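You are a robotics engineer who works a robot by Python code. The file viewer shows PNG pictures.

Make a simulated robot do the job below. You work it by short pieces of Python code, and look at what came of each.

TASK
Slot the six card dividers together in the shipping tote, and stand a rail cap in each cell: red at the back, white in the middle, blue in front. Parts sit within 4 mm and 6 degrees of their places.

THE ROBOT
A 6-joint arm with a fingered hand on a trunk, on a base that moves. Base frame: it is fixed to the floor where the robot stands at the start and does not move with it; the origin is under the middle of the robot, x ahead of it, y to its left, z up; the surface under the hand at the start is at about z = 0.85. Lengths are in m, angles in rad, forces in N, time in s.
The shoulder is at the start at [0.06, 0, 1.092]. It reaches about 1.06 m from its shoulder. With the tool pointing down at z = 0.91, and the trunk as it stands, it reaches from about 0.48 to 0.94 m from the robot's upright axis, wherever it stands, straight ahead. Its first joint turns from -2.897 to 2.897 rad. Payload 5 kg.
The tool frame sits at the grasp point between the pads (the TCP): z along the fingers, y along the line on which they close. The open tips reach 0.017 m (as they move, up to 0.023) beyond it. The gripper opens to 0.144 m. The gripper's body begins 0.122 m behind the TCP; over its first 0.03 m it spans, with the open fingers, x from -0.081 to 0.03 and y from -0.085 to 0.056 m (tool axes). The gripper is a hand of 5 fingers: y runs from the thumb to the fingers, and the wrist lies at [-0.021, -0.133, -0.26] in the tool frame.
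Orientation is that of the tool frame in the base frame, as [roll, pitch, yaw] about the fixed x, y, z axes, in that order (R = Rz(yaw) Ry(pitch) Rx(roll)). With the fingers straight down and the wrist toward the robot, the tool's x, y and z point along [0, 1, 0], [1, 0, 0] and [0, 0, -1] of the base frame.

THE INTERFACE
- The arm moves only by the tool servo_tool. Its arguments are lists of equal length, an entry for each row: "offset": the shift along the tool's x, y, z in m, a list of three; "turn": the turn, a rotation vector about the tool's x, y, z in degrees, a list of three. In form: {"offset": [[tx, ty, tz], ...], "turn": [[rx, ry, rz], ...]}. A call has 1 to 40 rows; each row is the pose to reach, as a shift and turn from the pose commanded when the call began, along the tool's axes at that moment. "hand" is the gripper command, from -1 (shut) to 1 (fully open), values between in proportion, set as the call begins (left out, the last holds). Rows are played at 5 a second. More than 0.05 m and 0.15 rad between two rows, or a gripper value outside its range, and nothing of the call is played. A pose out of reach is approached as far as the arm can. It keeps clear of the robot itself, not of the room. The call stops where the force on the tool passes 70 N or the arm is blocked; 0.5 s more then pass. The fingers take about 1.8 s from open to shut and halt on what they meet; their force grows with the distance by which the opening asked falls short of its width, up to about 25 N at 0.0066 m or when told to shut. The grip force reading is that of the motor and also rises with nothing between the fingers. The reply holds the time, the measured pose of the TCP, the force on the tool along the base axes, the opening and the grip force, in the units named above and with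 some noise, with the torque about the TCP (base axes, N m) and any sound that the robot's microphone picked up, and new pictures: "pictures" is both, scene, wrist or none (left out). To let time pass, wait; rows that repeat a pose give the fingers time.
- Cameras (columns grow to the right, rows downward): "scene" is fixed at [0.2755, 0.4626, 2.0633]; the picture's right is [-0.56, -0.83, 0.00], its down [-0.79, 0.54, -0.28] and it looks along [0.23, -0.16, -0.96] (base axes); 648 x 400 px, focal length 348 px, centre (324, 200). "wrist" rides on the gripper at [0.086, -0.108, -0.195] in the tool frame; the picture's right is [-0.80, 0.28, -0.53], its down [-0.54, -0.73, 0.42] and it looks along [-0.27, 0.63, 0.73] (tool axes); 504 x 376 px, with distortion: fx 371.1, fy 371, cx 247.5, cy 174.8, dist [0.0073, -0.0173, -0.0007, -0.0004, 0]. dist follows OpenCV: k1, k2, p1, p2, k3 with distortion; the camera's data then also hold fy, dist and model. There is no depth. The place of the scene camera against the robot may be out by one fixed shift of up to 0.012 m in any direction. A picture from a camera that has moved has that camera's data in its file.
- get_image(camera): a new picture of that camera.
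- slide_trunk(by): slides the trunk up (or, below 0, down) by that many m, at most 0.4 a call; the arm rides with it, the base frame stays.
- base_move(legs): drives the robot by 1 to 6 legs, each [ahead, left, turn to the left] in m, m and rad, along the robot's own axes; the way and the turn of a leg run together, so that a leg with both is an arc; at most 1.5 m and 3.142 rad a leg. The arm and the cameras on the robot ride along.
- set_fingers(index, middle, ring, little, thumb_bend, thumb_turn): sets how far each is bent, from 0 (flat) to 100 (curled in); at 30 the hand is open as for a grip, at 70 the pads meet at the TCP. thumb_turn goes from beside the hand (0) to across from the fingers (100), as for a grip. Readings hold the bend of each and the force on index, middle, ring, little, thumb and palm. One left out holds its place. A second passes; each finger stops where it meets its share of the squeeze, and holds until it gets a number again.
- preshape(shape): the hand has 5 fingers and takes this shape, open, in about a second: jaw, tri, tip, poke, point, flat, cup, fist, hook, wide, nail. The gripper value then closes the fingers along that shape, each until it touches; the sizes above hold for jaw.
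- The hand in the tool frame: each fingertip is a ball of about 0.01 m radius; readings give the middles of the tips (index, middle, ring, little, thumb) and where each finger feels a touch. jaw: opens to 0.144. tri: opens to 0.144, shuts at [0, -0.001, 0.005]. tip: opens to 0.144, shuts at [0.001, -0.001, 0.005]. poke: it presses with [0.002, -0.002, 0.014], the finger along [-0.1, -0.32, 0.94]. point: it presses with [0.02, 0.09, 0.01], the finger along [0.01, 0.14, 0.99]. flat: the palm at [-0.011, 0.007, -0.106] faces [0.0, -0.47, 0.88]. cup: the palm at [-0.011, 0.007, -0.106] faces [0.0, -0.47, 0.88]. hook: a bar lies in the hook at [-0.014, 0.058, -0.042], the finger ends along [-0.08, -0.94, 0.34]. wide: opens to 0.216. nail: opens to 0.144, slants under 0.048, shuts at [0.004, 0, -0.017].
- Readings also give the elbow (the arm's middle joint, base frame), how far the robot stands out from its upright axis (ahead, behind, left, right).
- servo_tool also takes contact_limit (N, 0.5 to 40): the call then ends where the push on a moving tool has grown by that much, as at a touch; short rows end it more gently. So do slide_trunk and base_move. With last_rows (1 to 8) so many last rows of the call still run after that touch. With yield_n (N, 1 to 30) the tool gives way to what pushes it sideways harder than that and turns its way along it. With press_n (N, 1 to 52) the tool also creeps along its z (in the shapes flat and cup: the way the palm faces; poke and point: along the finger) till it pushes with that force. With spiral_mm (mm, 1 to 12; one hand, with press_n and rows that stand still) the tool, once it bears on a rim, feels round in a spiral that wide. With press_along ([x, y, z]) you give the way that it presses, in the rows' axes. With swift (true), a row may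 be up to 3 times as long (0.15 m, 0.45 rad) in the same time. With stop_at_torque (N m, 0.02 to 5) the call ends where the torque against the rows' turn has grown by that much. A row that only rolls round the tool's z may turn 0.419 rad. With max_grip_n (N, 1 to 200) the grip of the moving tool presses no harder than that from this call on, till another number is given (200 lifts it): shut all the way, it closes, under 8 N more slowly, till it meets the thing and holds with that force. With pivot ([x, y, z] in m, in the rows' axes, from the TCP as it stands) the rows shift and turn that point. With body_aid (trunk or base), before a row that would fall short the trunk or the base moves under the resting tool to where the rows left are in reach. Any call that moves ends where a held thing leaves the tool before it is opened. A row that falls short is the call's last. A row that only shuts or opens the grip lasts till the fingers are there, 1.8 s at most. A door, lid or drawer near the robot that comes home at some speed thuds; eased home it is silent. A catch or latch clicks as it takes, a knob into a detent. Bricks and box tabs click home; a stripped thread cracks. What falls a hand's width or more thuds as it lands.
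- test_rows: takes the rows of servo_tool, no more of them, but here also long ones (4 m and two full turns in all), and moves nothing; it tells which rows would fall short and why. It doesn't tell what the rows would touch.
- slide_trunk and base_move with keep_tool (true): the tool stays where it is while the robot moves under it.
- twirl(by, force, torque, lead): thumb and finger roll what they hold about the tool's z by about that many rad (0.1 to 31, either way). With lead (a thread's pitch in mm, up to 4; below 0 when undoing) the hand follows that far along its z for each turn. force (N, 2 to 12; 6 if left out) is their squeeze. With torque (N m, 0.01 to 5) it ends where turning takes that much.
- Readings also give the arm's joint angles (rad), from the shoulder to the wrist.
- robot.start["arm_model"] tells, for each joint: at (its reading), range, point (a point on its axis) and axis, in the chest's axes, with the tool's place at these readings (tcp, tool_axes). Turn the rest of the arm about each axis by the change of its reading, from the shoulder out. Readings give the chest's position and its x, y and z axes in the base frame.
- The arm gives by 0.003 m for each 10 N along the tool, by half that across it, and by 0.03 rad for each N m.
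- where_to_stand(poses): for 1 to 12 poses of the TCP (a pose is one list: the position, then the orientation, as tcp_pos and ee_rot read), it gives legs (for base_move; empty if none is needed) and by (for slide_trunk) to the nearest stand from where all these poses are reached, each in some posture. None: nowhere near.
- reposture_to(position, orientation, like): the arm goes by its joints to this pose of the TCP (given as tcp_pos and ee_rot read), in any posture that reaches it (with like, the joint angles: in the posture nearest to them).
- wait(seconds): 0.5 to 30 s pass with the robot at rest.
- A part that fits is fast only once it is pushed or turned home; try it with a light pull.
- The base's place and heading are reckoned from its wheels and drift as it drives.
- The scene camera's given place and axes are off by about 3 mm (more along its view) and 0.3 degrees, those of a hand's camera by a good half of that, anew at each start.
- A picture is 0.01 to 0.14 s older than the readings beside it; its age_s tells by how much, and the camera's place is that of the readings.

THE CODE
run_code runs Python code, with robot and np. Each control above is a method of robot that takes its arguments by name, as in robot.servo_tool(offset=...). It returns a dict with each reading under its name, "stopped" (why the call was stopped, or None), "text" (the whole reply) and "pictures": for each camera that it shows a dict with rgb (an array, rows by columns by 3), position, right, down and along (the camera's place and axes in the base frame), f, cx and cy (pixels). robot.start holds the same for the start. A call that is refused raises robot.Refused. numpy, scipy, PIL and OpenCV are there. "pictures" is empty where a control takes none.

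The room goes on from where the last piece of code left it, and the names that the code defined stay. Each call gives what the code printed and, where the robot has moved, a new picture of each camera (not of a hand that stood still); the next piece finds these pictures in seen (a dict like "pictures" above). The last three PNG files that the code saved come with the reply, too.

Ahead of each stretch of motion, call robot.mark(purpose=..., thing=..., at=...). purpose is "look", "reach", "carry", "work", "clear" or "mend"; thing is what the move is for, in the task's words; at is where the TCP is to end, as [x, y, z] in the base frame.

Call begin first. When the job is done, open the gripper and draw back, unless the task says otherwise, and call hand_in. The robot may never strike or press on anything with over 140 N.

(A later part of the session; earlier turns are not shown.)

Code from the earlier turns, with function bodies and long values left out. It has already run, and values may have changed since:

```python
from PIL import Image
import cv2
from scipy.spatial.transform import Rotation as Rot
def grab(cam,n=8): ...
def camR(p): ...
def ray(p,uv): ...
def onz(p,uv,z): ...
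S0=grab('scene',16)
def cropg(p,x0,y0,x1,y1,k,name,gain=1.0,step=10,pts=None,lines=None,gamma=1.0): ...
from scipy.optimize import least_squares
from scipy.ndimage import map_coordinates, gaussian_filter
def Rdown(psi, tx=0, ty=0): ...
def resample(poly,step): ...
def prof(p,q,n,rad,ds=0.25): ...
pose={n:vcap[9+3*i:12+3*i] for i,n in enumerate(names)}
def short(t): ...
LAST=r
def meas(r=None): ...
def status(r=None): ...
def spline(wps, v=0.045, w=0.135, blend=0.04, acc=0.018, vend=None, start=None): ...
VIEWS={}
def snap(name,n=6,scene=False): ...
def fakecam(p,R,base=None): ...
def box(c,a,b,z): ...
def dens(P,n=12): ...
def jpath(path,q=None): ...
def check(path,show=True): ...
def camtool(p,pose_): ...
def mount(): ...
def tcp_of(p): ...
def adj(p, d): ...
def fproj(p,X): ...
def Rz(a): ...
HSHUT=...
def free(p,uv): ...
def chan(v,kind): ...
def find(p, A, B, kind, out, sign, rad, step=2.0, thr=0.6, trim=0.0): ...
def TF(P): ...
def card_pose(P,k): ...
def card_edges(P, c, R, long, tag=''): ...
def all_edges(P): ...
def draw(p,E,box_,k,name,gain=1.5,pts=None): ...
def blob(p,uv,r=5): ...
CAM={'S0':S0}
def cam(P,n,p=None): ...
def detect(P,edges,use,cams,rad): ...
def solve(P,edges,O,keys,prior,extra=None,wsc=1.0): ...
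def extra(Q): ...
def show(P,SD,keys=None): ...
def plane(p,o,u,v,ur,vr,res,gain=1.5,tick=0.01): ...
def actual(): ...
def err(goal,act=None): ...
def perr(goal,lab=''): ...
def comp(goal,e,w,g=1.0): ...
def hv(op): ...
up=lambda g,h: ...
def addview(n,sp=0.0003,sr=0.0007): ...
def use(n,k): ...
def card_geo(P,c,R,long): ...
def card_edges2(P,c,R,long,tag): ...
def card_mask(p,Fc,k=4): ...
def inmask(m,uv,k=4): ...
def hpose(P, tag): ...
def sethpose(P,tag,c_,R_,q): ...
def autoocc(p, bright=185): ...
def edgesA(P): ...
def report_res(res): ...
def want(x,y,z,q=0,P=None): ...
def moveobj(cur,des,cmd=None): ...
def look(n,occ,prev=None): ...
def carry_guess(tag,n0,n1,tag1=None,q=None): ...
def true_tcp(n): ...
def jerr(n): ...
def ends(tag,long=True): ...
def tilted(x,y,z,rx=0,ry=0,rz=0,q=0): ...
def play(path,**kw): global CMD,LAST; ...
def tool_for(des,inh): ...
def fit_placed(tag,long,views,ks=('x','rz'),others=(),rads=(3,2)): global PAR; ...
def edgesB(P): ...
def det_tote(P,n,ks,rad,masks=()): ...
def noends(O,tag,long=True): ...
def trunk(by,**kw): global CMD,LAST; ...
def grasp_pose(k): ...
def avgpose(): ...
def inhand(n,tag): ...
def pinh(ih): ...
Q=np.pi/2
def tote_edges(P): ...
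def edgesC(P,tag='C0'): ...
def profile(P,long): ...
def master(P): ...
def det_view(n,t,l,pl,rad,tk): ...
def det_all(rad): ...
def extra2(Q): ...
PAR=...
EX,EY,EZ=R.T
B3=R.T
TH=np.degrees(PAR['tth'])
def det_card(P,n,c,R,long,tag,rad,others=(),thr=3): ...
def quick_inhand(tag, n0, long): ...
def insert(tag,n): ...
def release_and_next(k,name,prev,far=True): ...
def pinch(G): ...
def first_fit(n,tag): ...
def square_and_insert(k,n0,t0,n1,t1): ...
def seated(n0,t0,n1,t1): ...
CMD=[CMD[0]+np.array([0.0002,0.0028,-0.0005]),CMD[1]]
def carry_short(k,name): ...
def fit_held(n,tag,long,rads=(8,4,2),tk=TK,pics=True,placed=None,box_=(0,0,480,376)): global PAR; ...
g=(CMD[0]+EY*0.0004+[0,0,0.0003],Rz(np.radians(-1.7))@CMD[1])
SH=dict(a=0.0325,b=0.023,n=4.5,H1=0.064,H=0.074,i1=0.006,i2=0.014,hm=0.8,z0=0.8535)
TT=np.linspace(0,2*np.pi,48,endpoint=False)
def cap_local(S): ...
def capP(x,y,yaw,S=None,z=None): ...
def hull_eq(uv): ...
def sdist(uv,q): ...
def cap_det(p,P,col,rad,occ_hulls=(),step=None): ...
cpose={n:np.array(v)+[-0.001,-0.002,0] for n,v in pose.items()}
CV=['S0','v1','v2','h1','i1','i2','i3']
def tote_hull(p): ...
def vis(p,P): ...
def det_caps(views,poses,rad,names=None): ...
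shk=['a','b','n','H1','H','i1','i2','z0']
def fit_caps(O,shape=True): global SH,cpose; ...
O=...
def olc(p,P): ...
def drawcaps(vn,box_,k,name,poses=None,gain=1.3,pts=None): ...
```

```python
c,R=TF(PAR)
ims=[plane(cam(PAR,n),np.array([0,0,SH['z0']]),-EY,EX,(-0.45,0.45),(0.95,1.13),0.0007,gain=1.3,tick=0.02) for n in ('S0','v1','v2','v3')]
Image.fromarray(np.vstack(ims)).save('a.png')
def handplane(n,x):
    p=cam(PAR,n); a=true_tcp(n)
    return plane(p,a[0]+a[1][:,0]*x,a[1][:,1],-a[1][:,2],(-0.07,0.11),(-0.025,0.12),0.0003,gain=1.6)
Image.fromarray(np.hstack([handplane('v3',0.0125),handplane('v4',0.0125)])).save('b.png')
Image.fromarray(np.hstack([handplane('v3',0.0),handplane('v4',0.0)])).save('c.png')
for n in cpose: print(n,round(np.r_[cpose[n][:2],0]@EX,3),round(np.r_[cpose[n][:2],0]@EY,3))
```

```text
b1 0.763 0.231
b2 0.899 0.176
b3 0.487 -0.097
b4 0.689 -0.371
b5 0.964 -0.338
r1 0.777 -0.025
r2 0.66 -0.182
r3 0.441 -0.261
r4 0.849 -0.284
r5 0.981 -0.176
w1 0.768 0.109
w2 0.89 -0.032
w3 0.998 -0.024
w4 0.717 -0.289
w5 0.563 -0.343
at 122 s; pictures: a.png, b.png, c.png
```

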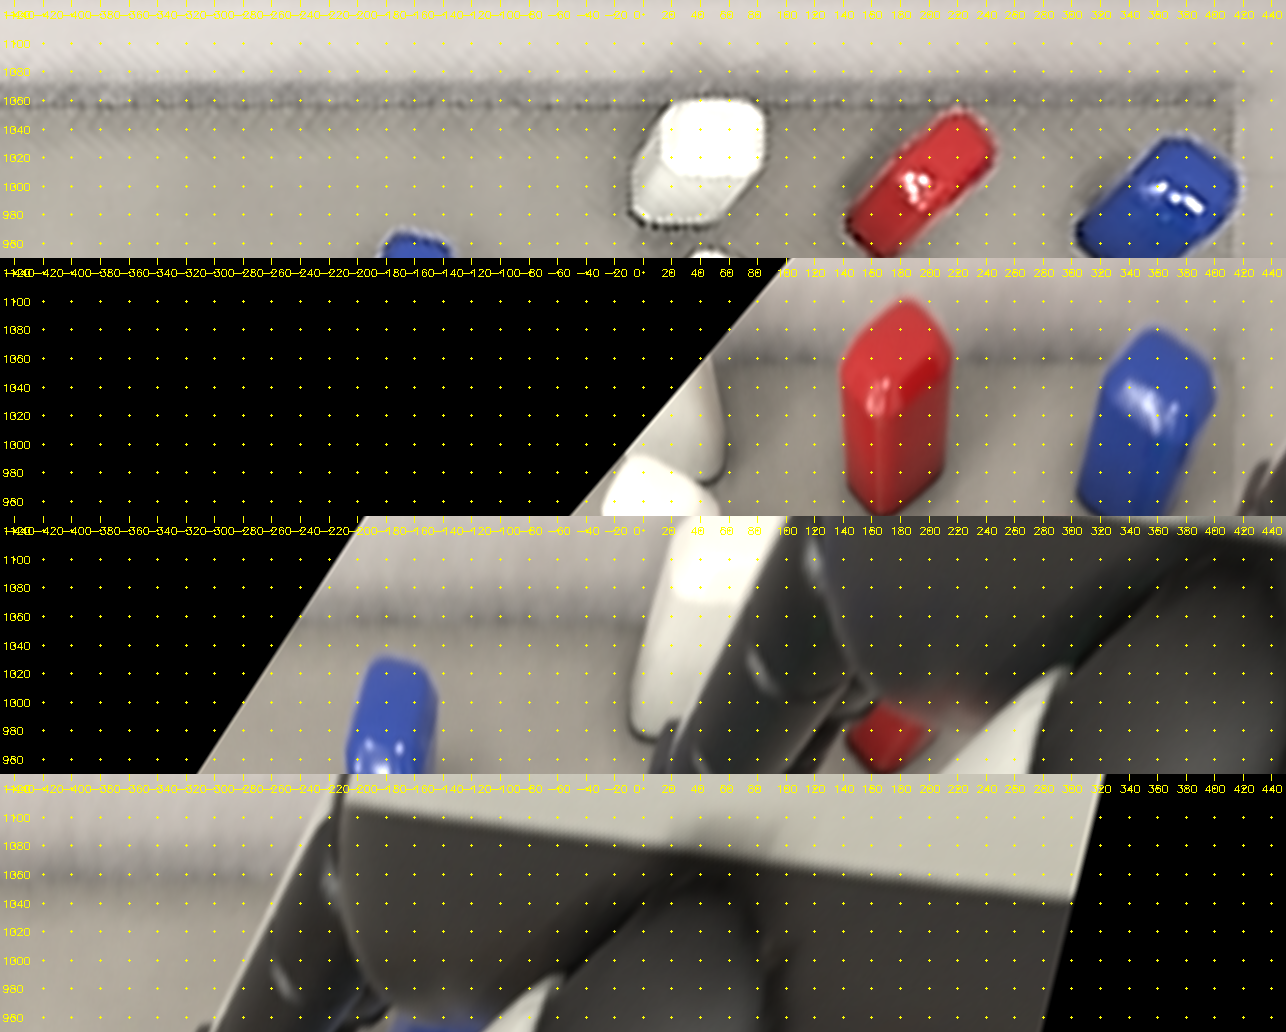

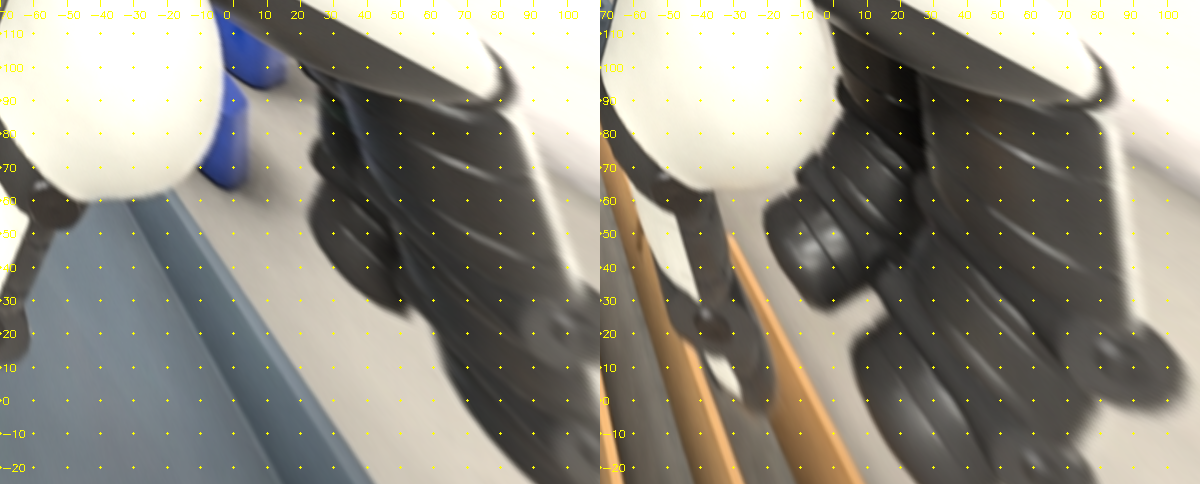

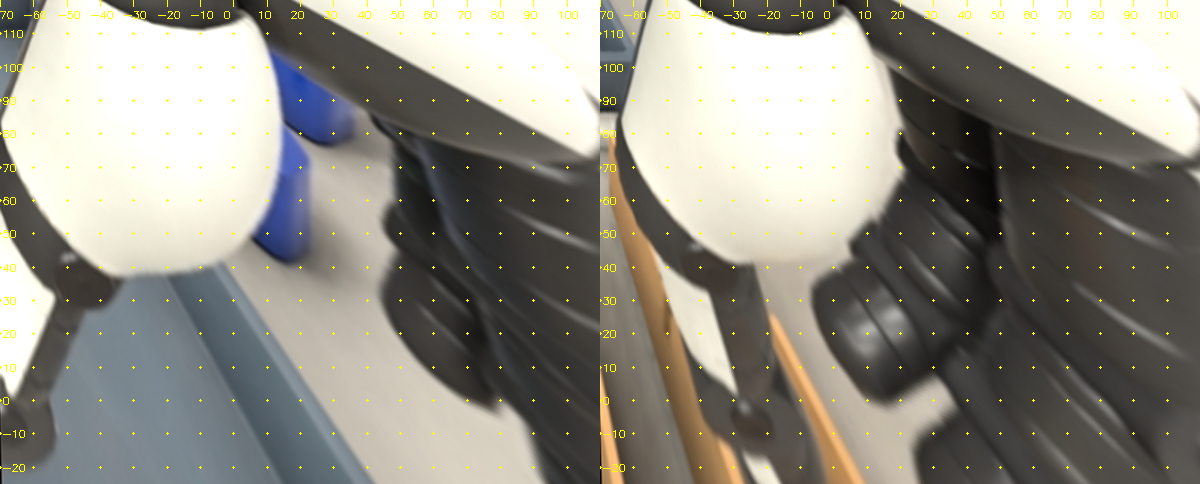

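```python
def toolpt(n,uv,x):
    p=cam(PAR,n); a=true_tcp(n); d=a[1].T@ray(p,uv)[0]; o=a[1].T@(p['position']-a[0]); return ((o+d*(x-o[0])/d[0])*1e3).round(1)
for x in (0.021,0.024):
    print('v4 PIP',toolpt('v4',(271,143.5),x),'DIP',toolpt('v4',(237,186),x),' v3 PIP',toolpt('v3',(284,121),x),'DIP',toolpt('v3',(263,137),x))
for x in (0.010,0.013):
    print('thumb v4 IP',toolpt('v4',(224,294),x),'MCP',toolpt('v4',(264,300),x+0.003),' v3',toolpt('v3',(198,368),x),toolpt('v3',(253,322),x+0.003))
Sc=cam(PAR,'S0')
print([round(float(onz(Sc,u,0)[0]@EX),3) for u in [(408,76),(450,42),(497,4),(118,307),(133,294)]])
cropg(S0,380,0,520,100,7,'a.png',gain=1.4); cropg(VIEWS['v1'],190,60,330,330,3.5,'b.png',gain=1.5);
print(robot.start['text'][-900:])
```

```text
v4 PIP [ 21.   63.8 -33.3] DIP [21.  43.3 -2. ]  v3 PIP [ 21.   80.3 -41.3] DIP [ 21.   84.1 -14.8]
v4 PIP [ 24.   56.  -40.6] DIP [ 24.   36.4 -10.7]  v3 PIP [ 24.   71.8 -48.2] DIP [ 24.   75.4 -22.9]
thumb v4 IP [ 10.  -33.7 -16.4] MCP [ 13.  -47.5 -64.3]  v3 [ 10.  -71.1 -16.2] [ 13.  -56.3 -60.4]
thumb v4 IP [ 13.  -36.6 -23.3] MCP [ 16.  -50.  -69.6]  v3 [ 13.  -72.5 -23.1] [ 16.  -58.4 -65.8]
[1.056, 1.056, 1.056, 1.071, 1.075]
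clock: 0.0
tcp_pos: [0.4732, -0.2169, 1.1694]
ee_rot: [3.141, -0.002, 1.569]
force: [-0.2, -0.3, -0.3]
wrist_torque: [-0.01, -0.01, 0.01]
opening: 0.1438
gripper_force: 0.1
shape: jaw
bend: [30.0, 30.0, 30.0, 30.0, 30.0, 97.0]
finger forces: [0.0, 0.0, 0.0, 0.0, 0.0, 0.0]
fingertips: [[0.0085, 0.0809, 0.0047], [-0.0159, 0.0808, 0.0054], [-0.0385, 0.0836, -0.0003], [-0.0604, 0.0797, -0.026], [0.0001, -0.083, 0.003]]
joint angles: [0.707, -0.239, 0.0, 1.941, 0.178, 1.147, -1.201]
elbow: [0.0238, 0.0283, 1.4433]
trunk travel left (down, up): [-0.501, 0.089]
robot x, y, heading: [0.0015, -0.0026, 0.001]
stands out: [0.58, 0.319, 0.319, 0.319]
chest position: [0.0, -0.0, 1.0911]
chest axes: [[1.0, 0.0, -0.0003], [0.0, 1.0, 0.0], [0.0003, 0.0, 1.0]]
at 122 s; pictures: a.png, b.png
```

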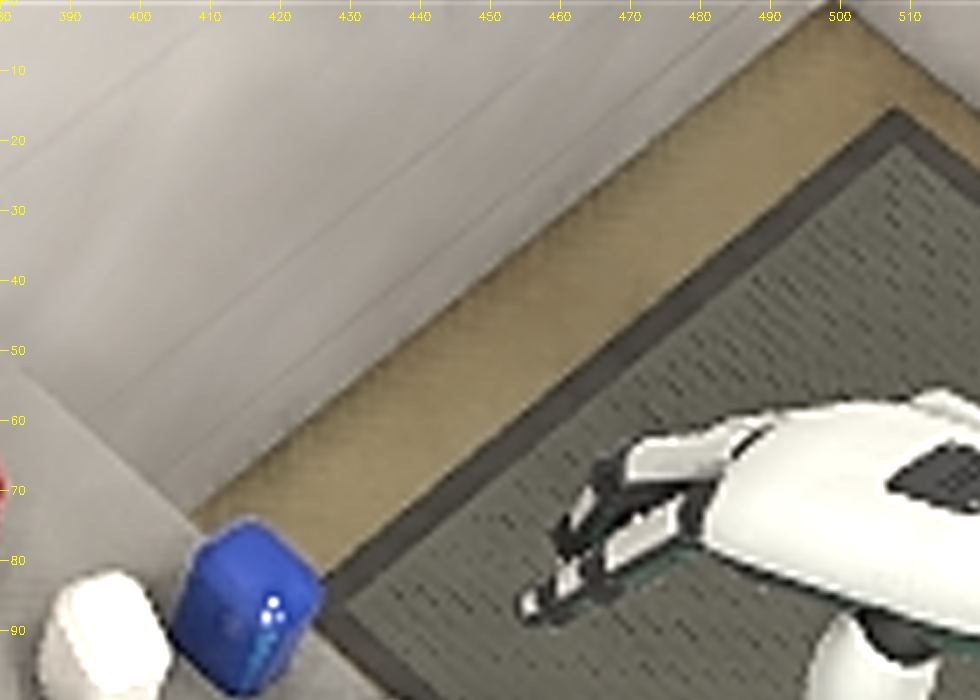

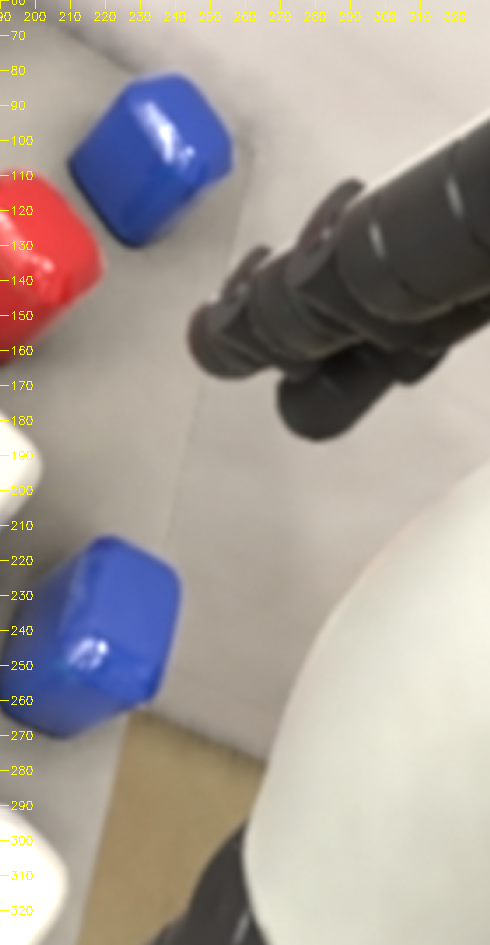

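```python
CW=(2*PAR['tA']-0.008)/3; PX=CW+0.004; PY=(2*PAR['tB']+0.004)/5; print(PX,PY)
def cell(row,col): return {'r':PX,'w':0,'b':-PX}[row],(col-2)*PY
GH=0.062+0.0055   # TCP above the cap's foot
def wrap(a): return (a+180)%360-180
def psi_for(n,grip,near):
    a=np.degrees(cpose[n][2])+(90 if grip=='y' else 0); return near+((a-near+90)%180-90)
def cap_grasp(n,grip,near,tilt=0,gh=None):
    return np.array([*cpose[n][:2],SH['z0']+(gh or GH)]),Rdown(psi_for(n,grip,near),0,tilt)
WID={'x':2*SH['a'],'y':2*SH['b']}
def psi_of(R): return np.degrees(np.arctan2(R[1,1],R[0,1]))
def goto_cap(n,grip,near,name,tilt=0,gh=None,via=(),lift=0.0,extra_open=0.013):
    G=cap_grasp(n,grip,near,tilt,gh)
    w=([up(CMD,lift)] if lift else [])+list(via)+[up(G,0.058),up(G,0.034)]
    pa=spline(w,blend=0.045,acc=0.015,vend=0.01)
    if not check(pa): return None
    robot.mark(purpose='reach',thing=name,at=G[0].tolist())
    play(pa,hand=hv(WID[grip]+extra_open)); status(); return G
G=goto_cap('b3','y',67,'blue rail cap')
print(LAST['fingertips']); look('p0',HSHUT)
drawcaps('p0',(100,80,440,376),3.5,'a.png',{'b3':cpose['b3']});
```

```text
0.08138887099133882 0.06693721703820256
rows 14 ok | min [-0.59 -0.19  2.07  0.32  0.95 -2.5 ] max [ 0.56  0.17  2.41  0.69  1.37 -2.02  0.  ] step [0.13 0.07 0.08 0.05 0.06 0.06]
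t 125.5 tcp [ 0.4968 -0.0357  0.956 ] err mm [ 1.6 -2.1  0.7] deg [ 0.19 -0.08  0.13] F [0.7, 0.8, 0.1] T [0.02, -0.02, 0.01] open 0.0597 ff [0.1, 0.0, 0.0, 0.0, 0.0, 0.0] q [0.553, -0.082, 0.0, 2.344, 0.356, 1.318, -2.503] ch 1.0905
[[0.012, 0.0395, 0.0055], [-0.0129, 0.0397, 0.0064], [-0.0357, -0.0097, -0.0791], [-0.0513, -0.0116, -0.088], [0.0002, -0.0425, 0.004]]
at 126 s; pictures: scene, wrist, a.png
```

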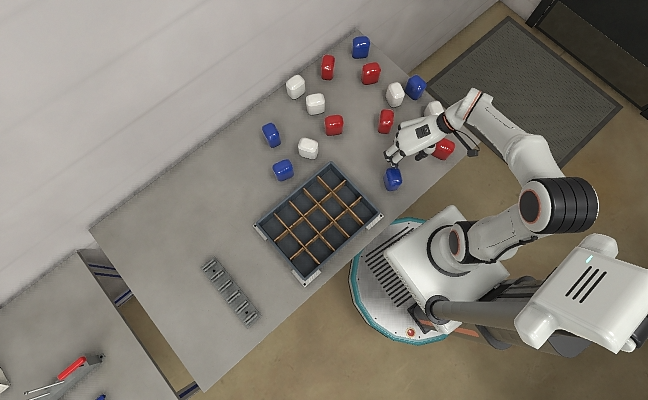

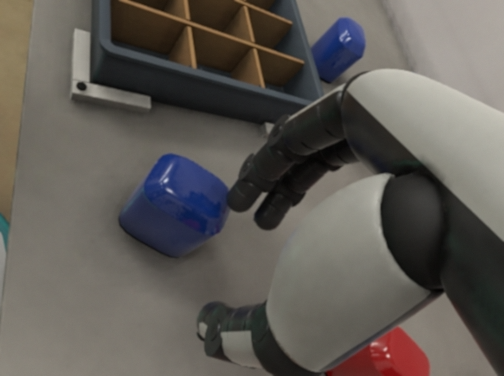

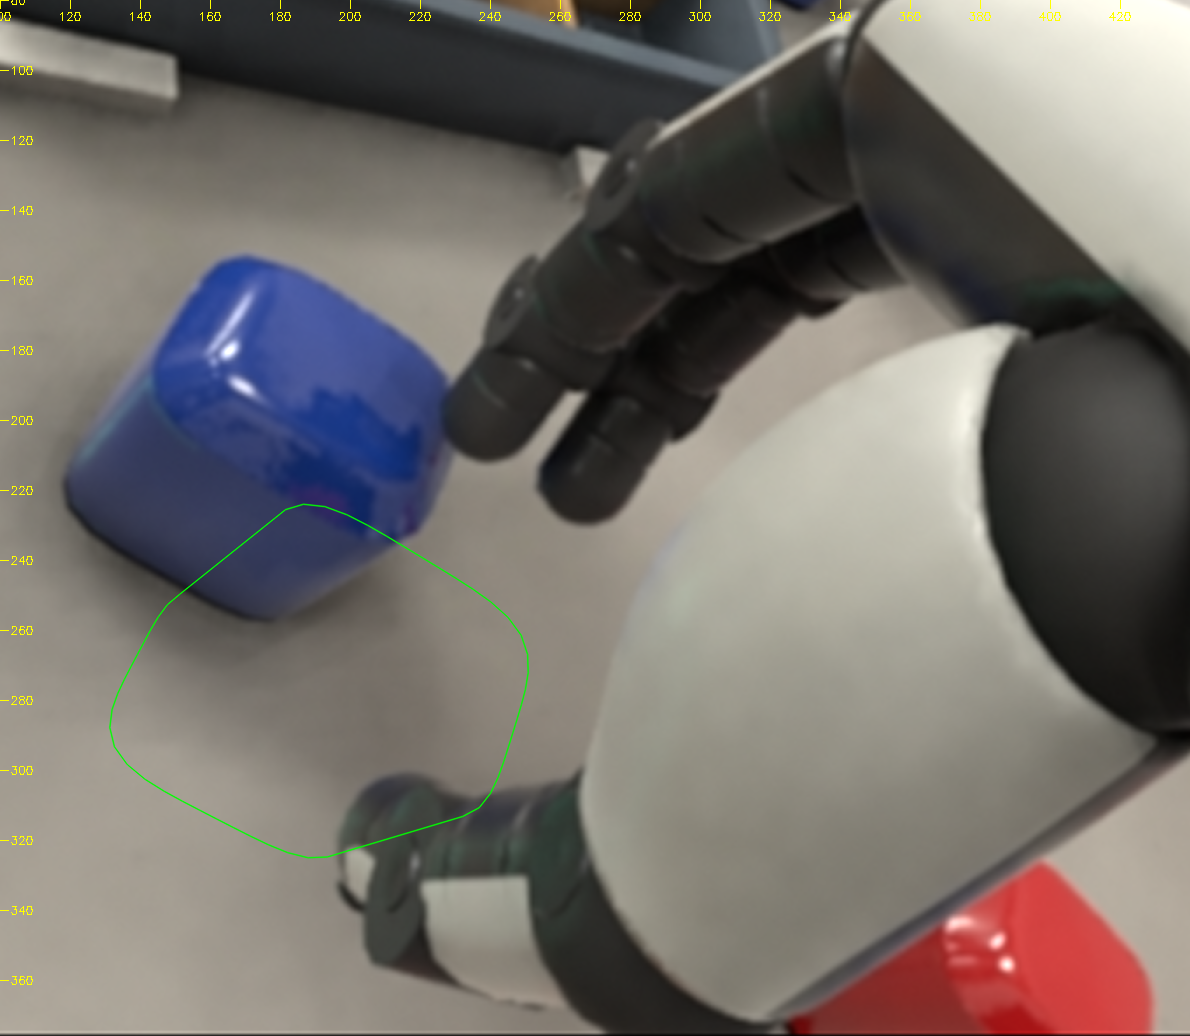

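```python
print([l for l in LAST['text'].split('\n') if 'sound' in l or 'heard' in l or 'touch' in l], LAST.keys())
def hand_poly(r=None,grow=0):
    r=r or LAST; tips=np.array(r['fingertips']); c0=fakecam(np.zeros(3),np.eye(3),base=CAM['v1']); uv=fproj(c0,tips); i,m,t=uv[0],uv[1],uv[4]
    f=np.clip((tips[0,1]-0.01)/0.07,0,1); g=np.clip((-tips[4,1]-0.011)/0.07,0,1)
    pip=np.array([258,140])*(1-f)+np.array([276,112])*f; dip=i+np.array([-8,-34])*(1-f)+np.array([2,-24])*f
    fing=np.array([m+[12,16],m+[-6,19],m+[-18,8],i+[2,20],i+[-12,15],i+[-19,2],i+[-14,-14],dip,pip,pip+[16,-16],(338,83),(360,63),(410,63),(504,105),(504,376),(478,376),(436,300),(330,200)])
    base=np.array([(340,172),(300,196),(276,225),(264,262),(262-8*g,290+10*g),t+[22,-18],t+[4,-28],t+[-12,-22],t+[-22,-4],t+[-20,14],t+[-10,34],t+[14,46],(285,342+50*g),(312,342+50*g),(440,298),(400,170)])
    return [fing,base]
def look(n,prev=None,nw=5):
    p=grab('wrist',nw); p['r']=LAST; p['cmd']=(CMD[0].copy(),CMD[1].copy()); VIEWS[n]=p; p['occ']=hand_poly()
    a=tcp_of(p); m=avgpose(); q=fakecam(m[0],m[1],base=p); p.update({k:q[k] for k in('position','right','down','along')})
    VIEWS[n+'_s']=grab('scene',6); addview(n,0.0008,0.002); CAM[n+'_s']=VIEWS[n+'_s']; autoocc2(CAM[n+'_s'])
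def autoocc2(p):
    # the robot in the scene picture: large neutral areas that differ from the start picture
    f=p['rgbf']; d=np.abs(f-S0['rgbf']).max(2)>22; chroma=f.max(2)-f.min(2)
    m=(d&(chroma<30)&((f.mean(2)>150)|(f.mean(2)<45))).astype(np.uint8)
    m[inside_tote_mask]&=(f.mean(2)>150)[inside_tote_mask].astype(np.uint8)
    m=cv2.morphologyEx(m,cv2.MORPH_CLOSE,np.ones((5,5),np.uint8)); m=cv2.dilate(m,np.ones((5,5),np.uint8))
    cs,_=cv2.findContours(m,cv2.RETR_EXTERNAL,cv2.CHAIN_APPROX_SIMPLE); p['occ']=[c[:,0] for c in cs if cv2.contourArea(c)>2500]
c,R=TF(PAR); inside_tote_mask=np.zeros((400,648),np.uint8)
cv2.fillPoly(inside_tote_mask,[fproj(cam(PAR,'S0'),np.array([c+R@[i*0.13,j*0.175,0.912] for i,j in[(1,1),(1,-1),(-1,-1),(-1,1)]])).astype(np.int32)],1); inside_tote_mask=inside_tote_mask>0
look('p0')
def refit_cap(n,views,rads=(6,4,2.5),guess=None,wprior=(0.003,0.07)):
    v=np.array(guess if guess is not None else cpose[n],float); v0=v.copy()
    for rad in rads:
        ps=dict(cpose); ps[n]=v; O=det_caps(views,ps,rad,[n]); C={vn:cam(PAR,vn) for vn in views}
        F=lambda v:np.concatenate([(v-v0)/[wprior[0],wprior[0],wprior[1]]]+[sdist(fproj(C[vn],capP(*v)),e)/(0.6 if 'dist' in C[vn] else 0.45)*np.sqrt(min(1,15/len(e))) for vn,_,e in O])
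        r=least_squares(F,v,x_scale=[.001,.001,.03],loss='soft_l1',f_scale=0.7); v=r.x
    info=[(vn,len(e),float(np.sqrt(np.mean(sdist(fproj(C[vn],capP(*v)),e)**2)).round(2))) for vn,_,e in O]
    return v,O,info
g0=onz(cam(PAR,'p0_s'),(393,179),SH['z0']+0.04)[0]
v,O,info=refit_cap('b3',['p0','p0_s'],(12,8,4,2.5),[g0[0],g0[1],cpose['b3'][2]],(0.02,0.5))
print(v[:2],np.degrees(v[2])%180,info,'moved',v-cpose['b3']); cpose['b3']=v
p=cam(PAR,'p0'); cropg(p,80,60,440,376,3,'a.png',gain=1.3,step=20,lines=[olc(p,capP(*v))]+[np.vstack([q,q[:1]]) for q in p['occ']],pts=O[0][2])
drawcaps('p0_s',(250,25,470,290),4,'b.png')
Image.fromarray(np.hstack([cropg(VIEWS[n],360,130,440,210,5,None) for n in('v11_s','n0_s','p0_s')])).save('c.png')
```

```text
[] dict_keys(['stopped', 'text', 'clock', 'tcp_pos', 'ee_rot', 'force', 'wrist_torque', 'opening', 'gripper_force', 'shape', 'bend', 'finger forces', 'fingertips', 'joint angles', 'elbow', "joints allow a turn about the tool's z of", 'trunk travel left (down, up)', 'robot x, y, heading', 'stands out', 'chest position', 'chest axes', 'pictures'])
[0.47933807 0.02106824] 156.98137450280853 [('p0', 91, 0.93), ('p0_s', 46, 0.37)] moved [-0.0158268   0.05470202  0.00103627]
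at 126 s; pictures: a.png, b.png, c.png
```

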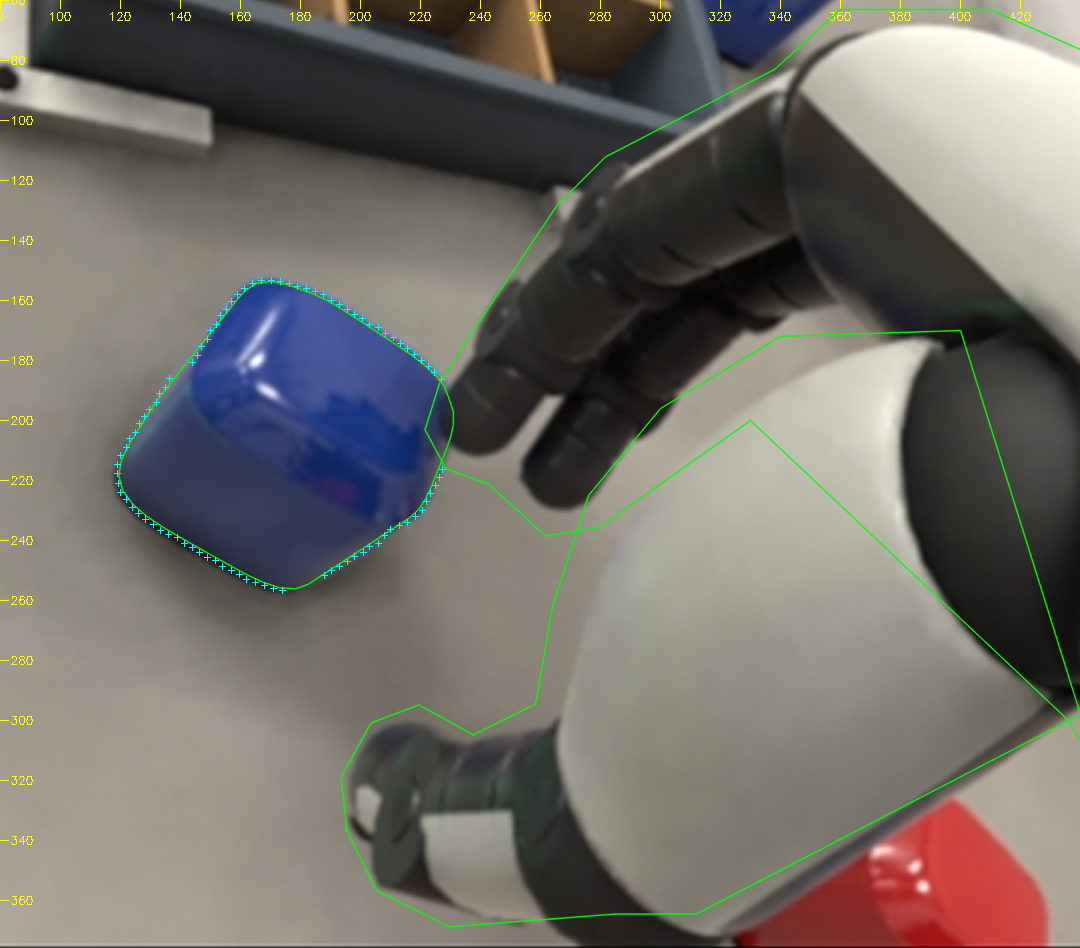

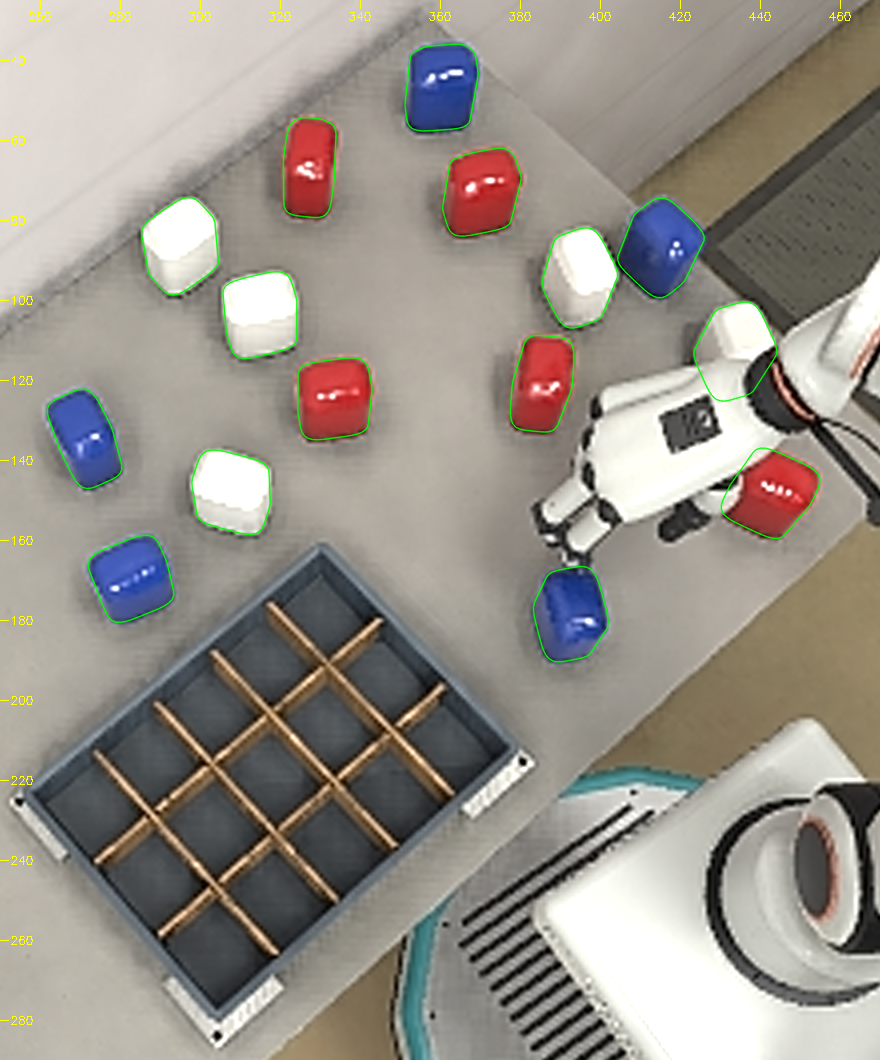

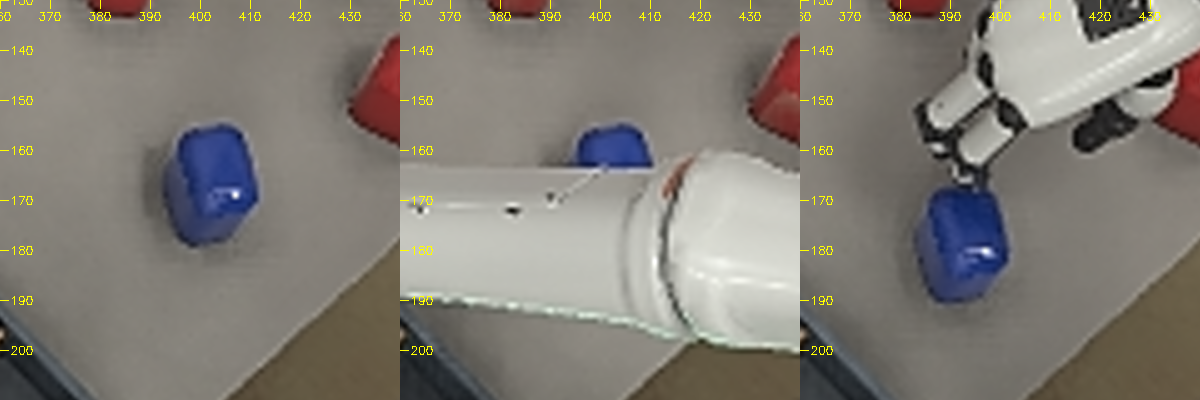

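```python
G=cap_grasp('b3','y',67)
robot.mark(purpose='reach',thing='blue rail cap',at=G[0].tolist())
e,w=err(CMD,avgpose()); g=comp(up(G,0.034),e,w*0)
play(spline([((CMD[0]+g[0])/2+[0,0,0.008],G[1]),g],acc=0.012)); status()
VN=[0]
def newlook():
    VN[0]+=1; n='q%d'%VN[0]; look(n); return n
def pre_measure(n,draw_=True):
    vn=newlook(); v,O,info=refit_cap(n,[vn,vn+'_s'],(7,4,2.5))
    d=v-cpose[n]; print(n,'shift mm',(d[:2]*1e3).round(1),'deg',round(np.degrees(d[2]),1),info)
    p=cam(PAR,vn); pw=[o[2] for o in O if o[0]==vn]
    if draw_: cropg(p,80,120,400,376,3,'a.png',gain=1.3,step=20,lines=[olc(p,capP(*v))],pts=pw[0] if pw else None)
    ok=len(pw)>0 and len(pw[0])>30 and info[0][2]<1.6 and np.hypot(*d[:2])<0.005
    if ok: cpose[n]=v
    return ok,vn
ok,vn=pre_measure('b3'); print(ok)
```

```text
t 126.8 tcp [0.4763 0.0203 0.9552] err mm [-0.3 -2.6  0.1] deg [ 0.04 -0.14  0.07] F [0.7, -0.2, 0.0] T [0.0, 0.04, -0.03] open 0.0597 ff [0.1, 0.0, 0.0, 0.1, 0.1, 0.0] q [0.428, -0.213, 0.0, 2.468, 0.421, 1.241, -2.391] ch 1.0905
b3 shift mm [-0.9 -0.7] deg 1.2 [('q1', 81, 0.73), ('q1_s', 24, 0.5)]
True
at 127 s; pictures: scene, wrist, a.png
```

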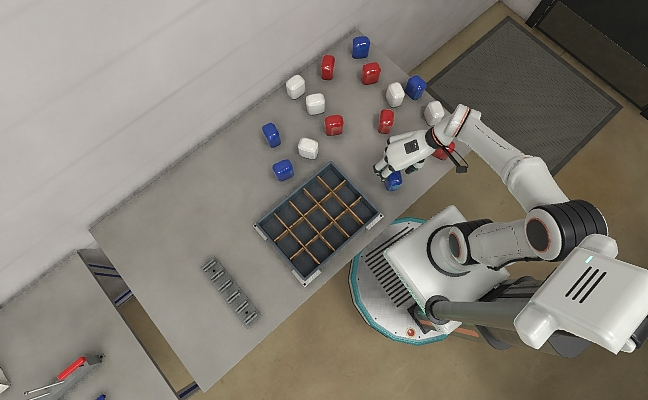

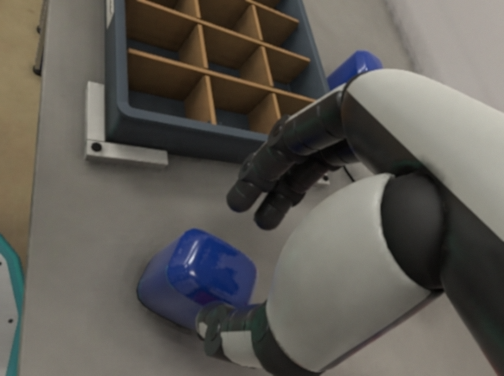

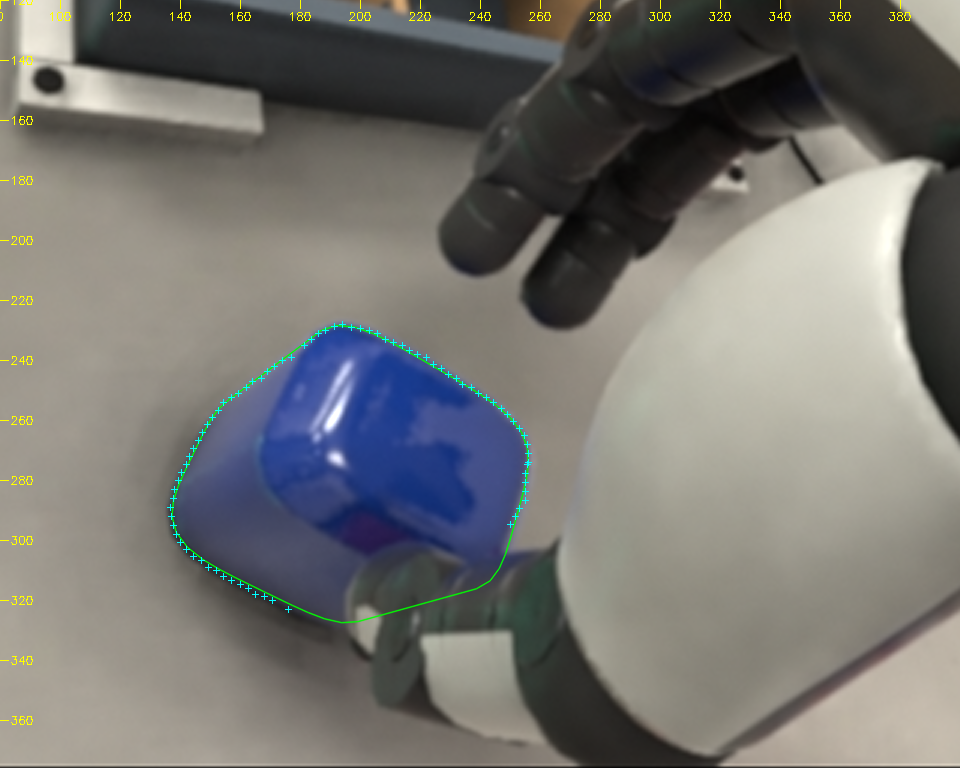

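```python
def descend_and_grip(n,grip,tilt=0,gh=None,force=10):
    G=cap_grasp(n,grip,psi_of(CMD[1]),tilt,gh)
    e,w=err(CMD,avgpose()); g=comp(G,e,w*np.array([0,0,1]))
    mid=(np.r_[g[0][:2],CMD[0][2]-0.008],g[1])
    play([mid]+spline([g],start=mid,acc=0.012)); e,w=err(G,avgpose()); print('grasp err',(B3@e*1e3).round(1))
    play([CMD,CMD],hand=-1,max_grip_n=force); status(); print(LAST['fingertips'],LAST['gripper_force'],[l for l in LAST['text'].split('\n') if l.startswith('touch')])
    return G
G=descend_and_grip('b3','y')
vn=newlook(); v,O,info=refit_cap('b3',[vn],(6,4,2.5)); print((v-cpose['b3'])*[1e3,1e3,57.3],info)
p=cam(PAR,vn); cropg(p,80,120,400,376,3.5,'a.png',gain=1.3,step=20,lines=[olc(p,capP(*v))]+[np.vstack([q,q[:1]]) for q in p['occ']],pts=O[0][2]);
```

```text
grasp err [ 0.6  1.4 -1.7]
t 129.3 tcp [0.4782 0.0215 0.9196] err mm [ 0.2 -0.9 -1. ] deg [-0.07 -0.09  0.04] F [-0.1, -0.3, 0.0] T [-0.02, 0.01, -0.01] open 0.0464 ff [4.9, 4.0, 0.1, 0.0, 8.7, 0.0] q [0.424, -0.124, 0.0, 2.492, 0.494, 1.154, -2.466] ch 1.0905
[[0.0117, 0.0316, 0.0045], [-0.012, 0.0311, 0.0051], [-0.0341, -0.0099, -0.0838], [-0.0506, -0.0104, -0.0918], [0.0001, -0.0344, 0.0046]] 9.7 ['touch: [[0.0122, 0.0229, 0.0051], [-0.0122, 0.0229, 0.0048], -, -, [0.0002, -0.027, 0.0038]]']
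[-0.6725265  -0.23654722 -1.02287881] [('q2', 50, 0.35)]
at 129 s; pictures: scene, wrist, a.png
```

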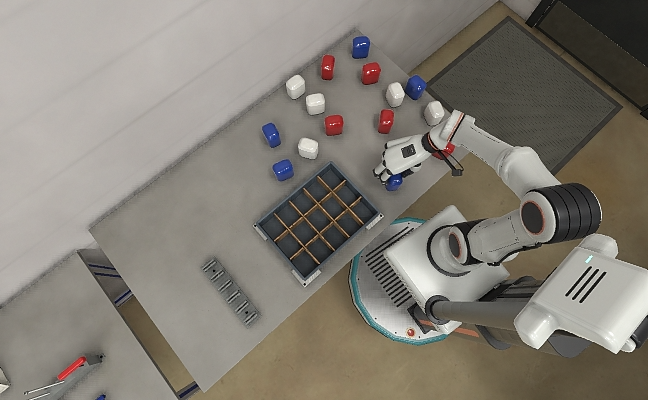

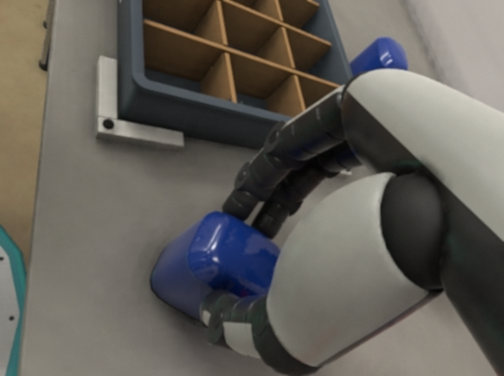

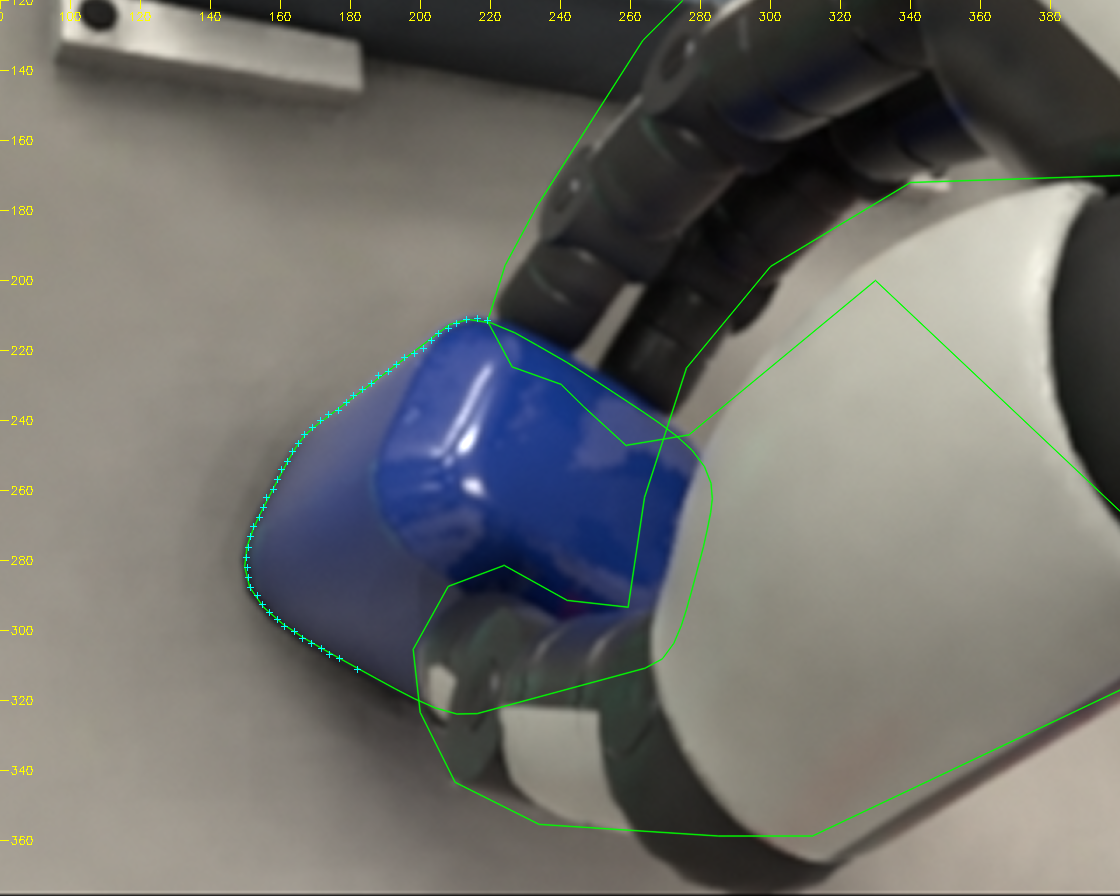

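```python
ALLC=[('L0',True),('L1',True),('S0c',False),('S1c',False),('S2c',False),('S3c',False)]
for t in ('S0c','S1c','S2c','S3c'): PAR[t+'z']=0.9066; PAR[t+'x']=0; PAR[t+'ry']=0
DONE={}   # placed caps: name -> (x,y,yaw) world
ZF=PAR['L0z']-PAR['kH']; print('floor',ZF)
def cap6(pose_): return cap_local(SH)@pose_[1].T+pose_[0]
def fit_inhand(vn,n,ih0,sp=0.002,sr=0.04,rads=(6,3.5,2.5),hide=()):
    p=dict(cam(PAR,vn)); p['occ']=p['occ'][1:]; T=true_tcp(vn); v=np.zeros(6)
    def world(v): 
        R=Rot.from_rotvec(v[3:]).as_matrix(); return T[0]+T[1]@(R@ih0[0]+v[:3]),T[1]@R@ih0[1]
    for rad in rads:
        e=cap_det(p,cap6(world(v)),n[0],rad,hide,step=2.5)
        F=lambda v:np.r_[v[:3]/sp,v[3:]/sr,sdist(fproj(p,cap6(world(v))),e)/0.6*np.sqrt(min(1,25/max(len(e),1)))]
        v=least_squares(F,v,x_scale=[.001]*3+[.02]*3,loss='soft_l1',f_scale=0.8).x
    w=world(v); rms=float(np.sqrt(np.mean(sdist(fproj(p,cap6(w)),e)**2)))
    return (T[1].T@(w[0]-T[0]),T[1].T@w[1]),w,e,rms
def poly_mask(p,polys,k=4):
    h,w=p['rgb'].shape[:2]; m=np.zeros((h*k,w*k),np.uint8)
    for q in polys: cv2.fillPoly(m,[np.round(np.clip(q,-3000,3000)*k).astype(np.int32)],1)
    return m
def cap_hulls(p,held=None):
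    Ps=[capP(*v,z=ZF) for v in DONE.values()]+[capP(*v) for m,v in cpose.items() if m not in DONE and m!=HOLD[0]]+([cap6(held)] if held else [])
    return [hull_eq(fproj(p,P))[0] for P in Ps if vis(p,P)]
HOLD=[None]
def top_edges(P):
    E=tote_edges(P)
    for t,l in ALLC:
        c_,R_=hpose(P,t); T=P['kT']/2
        if l: b=[(-0.155,-0.107),(-0.094,-0.04),(-0.027,0.027),(0.04,0.094),(0.107,0.155)]
        else: b=[(-0.114,-0.047),(-0.034,0.034),(0.047,0.114)]
        for i,(a0,a1) in enumerate(b):
            for s in (-1,1): E['%s/%d/%d'%(t,i,s)]=(c_+R_@[s*T,a0,0],c_+R_@[s*T,a1,0],R_[:,0]*s,'lum',-1)
    return E
def fit_cam(vn,held=None,rads=(4,2.5)):
    global PAR
    E=top_edges(PAR); ks=['%s_%d'%(vn,i) for i in range(6)]
    for rad in rads:
        p=cam(PAR,vn); m=cv2.dilate(poly_mask(p,cap_hulls(p,held)),np.ones((33,33),np.uint8)); O=[]
        for k,(a,b,o,kd,s) in E.items():
            if k=='bf': continue
            f=find(p,a,b,kd,o,s,rad,step=3.0,thr=2.5 if '/' in k else 1.0)
            if f is None: continue
            t,e,nn=f; ok=~inmask(m,e)
            if ok.sum()>2: O.append((vn,k,t[ok],e[ok],nn[ok]))
        X=np.vstack([E[k][0]+t[:,None]*(E[k][1]-E[k][0]) for _,k,t,e,nn in O]); e=np.vstack([o[3] for o in O]); nn=np.vstack([o[4] for o in O])
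        wt=np.concatenate([np.full(len(o[2]),min(1,np.sqrt(4/len(o[2])))/(0.6 if '/' in o[1] else 0.35)) for o in O])
        def F(v):
            Q_=dict(PAR); Q_.update(zip(ks,v)); return np.r_[v[:3]/0.001,v[3:]/0.003,np.sum((fproj(cam(Q_,vn),X)-e)*nn,1)*wt]
        r=least_squares(F,[PAR[k] for k in ks],x_scale=[.001]*6,loss='soft_l1',f_scale=0.7); PAR.update(zip(ks,r.x))
    res=r.fun[6:]/wt; return e,float(np.median(np.abs(res))),len(O)
def in_cell(w,row,col,bias=(0,0)):
    c,R=TF(PAR); mid=R.T@(w[0]+w[1]@[0,0,0.03]-c); x,y=cell(row,col); M=R.T@w[1]
    yaw=(np.degrees(np.arctan2(M[1,0],M[0,0]))+90)%180-90
    return np.array([(mid[0]-x)*1e3,(mid[1]-y)*1e3,(w[0][2]-ZF)*1e3,yaw,np.degrees(M[0,2]),np.degrees(M[1,2])])
def cell_pose(row,col,h,cur_R,bias=(0,0)):
    x,y=cell(row,col); c,R=TF(PAR); flip=np.pi if (R.T@cur_R)[0,0]<0 else 0
    return c+R@[x+bias[0],y+bias[1],ZF+h],R@Rz(flip)
def measure_held(n,row,col,pic='a.png'):
    global IH
    vn=newlook(); T=true_tcp(vn); w0=(T[0]+T[1]@IH[0],T[1]@IH[1])
    e1,med,no=fit_cam(vn,w0)
    hide=[]
    if w0[0][2]<0.9: hide=low_hide(cam(PAR,vn),w0)
    ih,w,e,rms=fit_inhand(vn,n,IH,hide=hide,sp=0.002 if not hide else 0.0007,sr=0.04 if not hide else 0.012)
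    dr=np.degrees(Rot.from_matrix(ih[1]@IH[1].T).as_rotvec()); dp=(ih[0]+ih[1]@[0,0,0.06]-IH[0]-IH[1]@[0,0,0.06])*1e3
    print('cell err [x y h yaw tx ty]',in_cell(w,row,col).round(1),'| in-hand change mm',dp.round(1),'deg',dr.round(1),'n',len(e),'rms %.2f'%rms,'| cam',np.round([PAR['%s_%d'%(vn,i)]*1e3 for i in range(6)],1),'med %.2f'%med,no)
    IH=ih; p=cam(PAR,vn)
    if pic: cropg(p,0,0,440,376,2.5,pic,gain=1.4,step=20,lines=[olc(p,cap6(w))]+[olc(p,capP(*v,z=ZF)) for v in DONE.values() if vis(p,capP(*v,z=ZF))],pts=np.vstack([e,e1]))
    return w,rms,len(e)
def low_hide(p,w):
    # picture region of the cap's lower part, where dividers may hide it
    L=cap_local(SH); ring=L[48:96].copy(); zt=0.913-w[0][2]; ring[:,2]=zt; ring[:,:2]*=1.02; low=ring.copy(); low[:,2]=-0.002
    X=np.vstack([ring,low])@w[1].T+w[0]; uv=fproj(p,X); top=fproj(p,ring@w[1].T+w[0]); d=uv[48:].mean(0)-uv[:48].mean(0); d/=np.linalg.norm(d)
    s=(top@d).max(); t=np.array([-d[1],d[0]]); c0=top.mean(0); o=c0+d*(0.35*(s-c0@d))
    return [np.array([o+t*150,o-t*150,o-t*150+d*200,o+t*150+d*200])]
def set_inhand(n,vn):
    global IH
    p=CAM[vn]; occ=p['occ']; p['occ']=occ[1:]; v,O,info=refit_cap(n,[vn],(6,4,2.5)); p['occ']=occ
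    print('on grip, cap moved',((v-cpose[n])*[1e3,1e3,57.3]).round(1),info)
    T=true_tcp(vn); IH=(T[1].T@(np.r_[v[:2],SH['z0']]-T[0]),T[1].T@Rz(v[2])); HOLD[0]=n; print('foot in tool',(IH[0]*1e3).round(1)); return info
def carry_cap(n,row,col,psi,name,via=(),bias=(0,0),lift=0.098):
    Rt=Rdown(psi); des=cell_pose(row,col,0.063,Rt@IH[1]); des=cell_pose(row,col,0.063,Rt@IH[1],bias); hov=tool_for(des,IH)
    pa=spline([up(CMD,lift)]+list(via)+[up(hov,0.036),hov],blend=0.04,acc=0.015,vend=0.01)
    if not check(pa): return False
    robot.mark(purpose='carry',thing=name,at=(hov[0]-[0,0,0.061]).tolist()); play(pa); status(); return True
set_inhand('b3',vn)
if carry_cap('b3','b',0,TH+90,'blue rail cap'): w,rms,ne=measure_held('b3','b',0)
```

```text
floor 0.8568213747861129
on grip, cap moved [-0.2  0.4  0.4] [('q2', 67, 0.9)]
foot in tool [ 0.3 -1.3 65.9]
rows 10 ok | min [-0.11 -0.33  2.37  0.29  1.19 -2.43] max [ 0.42 -0.15  2.48  0.46  1.43 -2.3   0.  ] step [0.13 0.07 0.05 0.08 0.11 0.05]
t 131.8 tcp [0.4421 0.1807 0.9858] err mm [-0.2 -1.3  0.1] deg [-0.04 -0.09  0.02] F [0.4, 0.5, -0.7] T [-0.01, 0.04, -0.01] open 0.0449 ff [4.8, 4.0, 0.0, 0.0, 8.7, 0.1] q [-0.105, -0.243, 0.0, 2.407, 0.368, 1.314, -2.34] ch 1.0905
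cell err [x y h yaw tx ty] [ 2.9  0.  63.9 -0.6  0.   1.6] | in-hand change mm [-0.8  0.1 -1.1] deg [1.6 0.1 0.2] n 92 rms 0.43 | cam [ 0.4 -0.4  1.2 -0.9  3.3  3.6] med 0.25 16
at 132 s; pictures: scene, wrist, a.png
```

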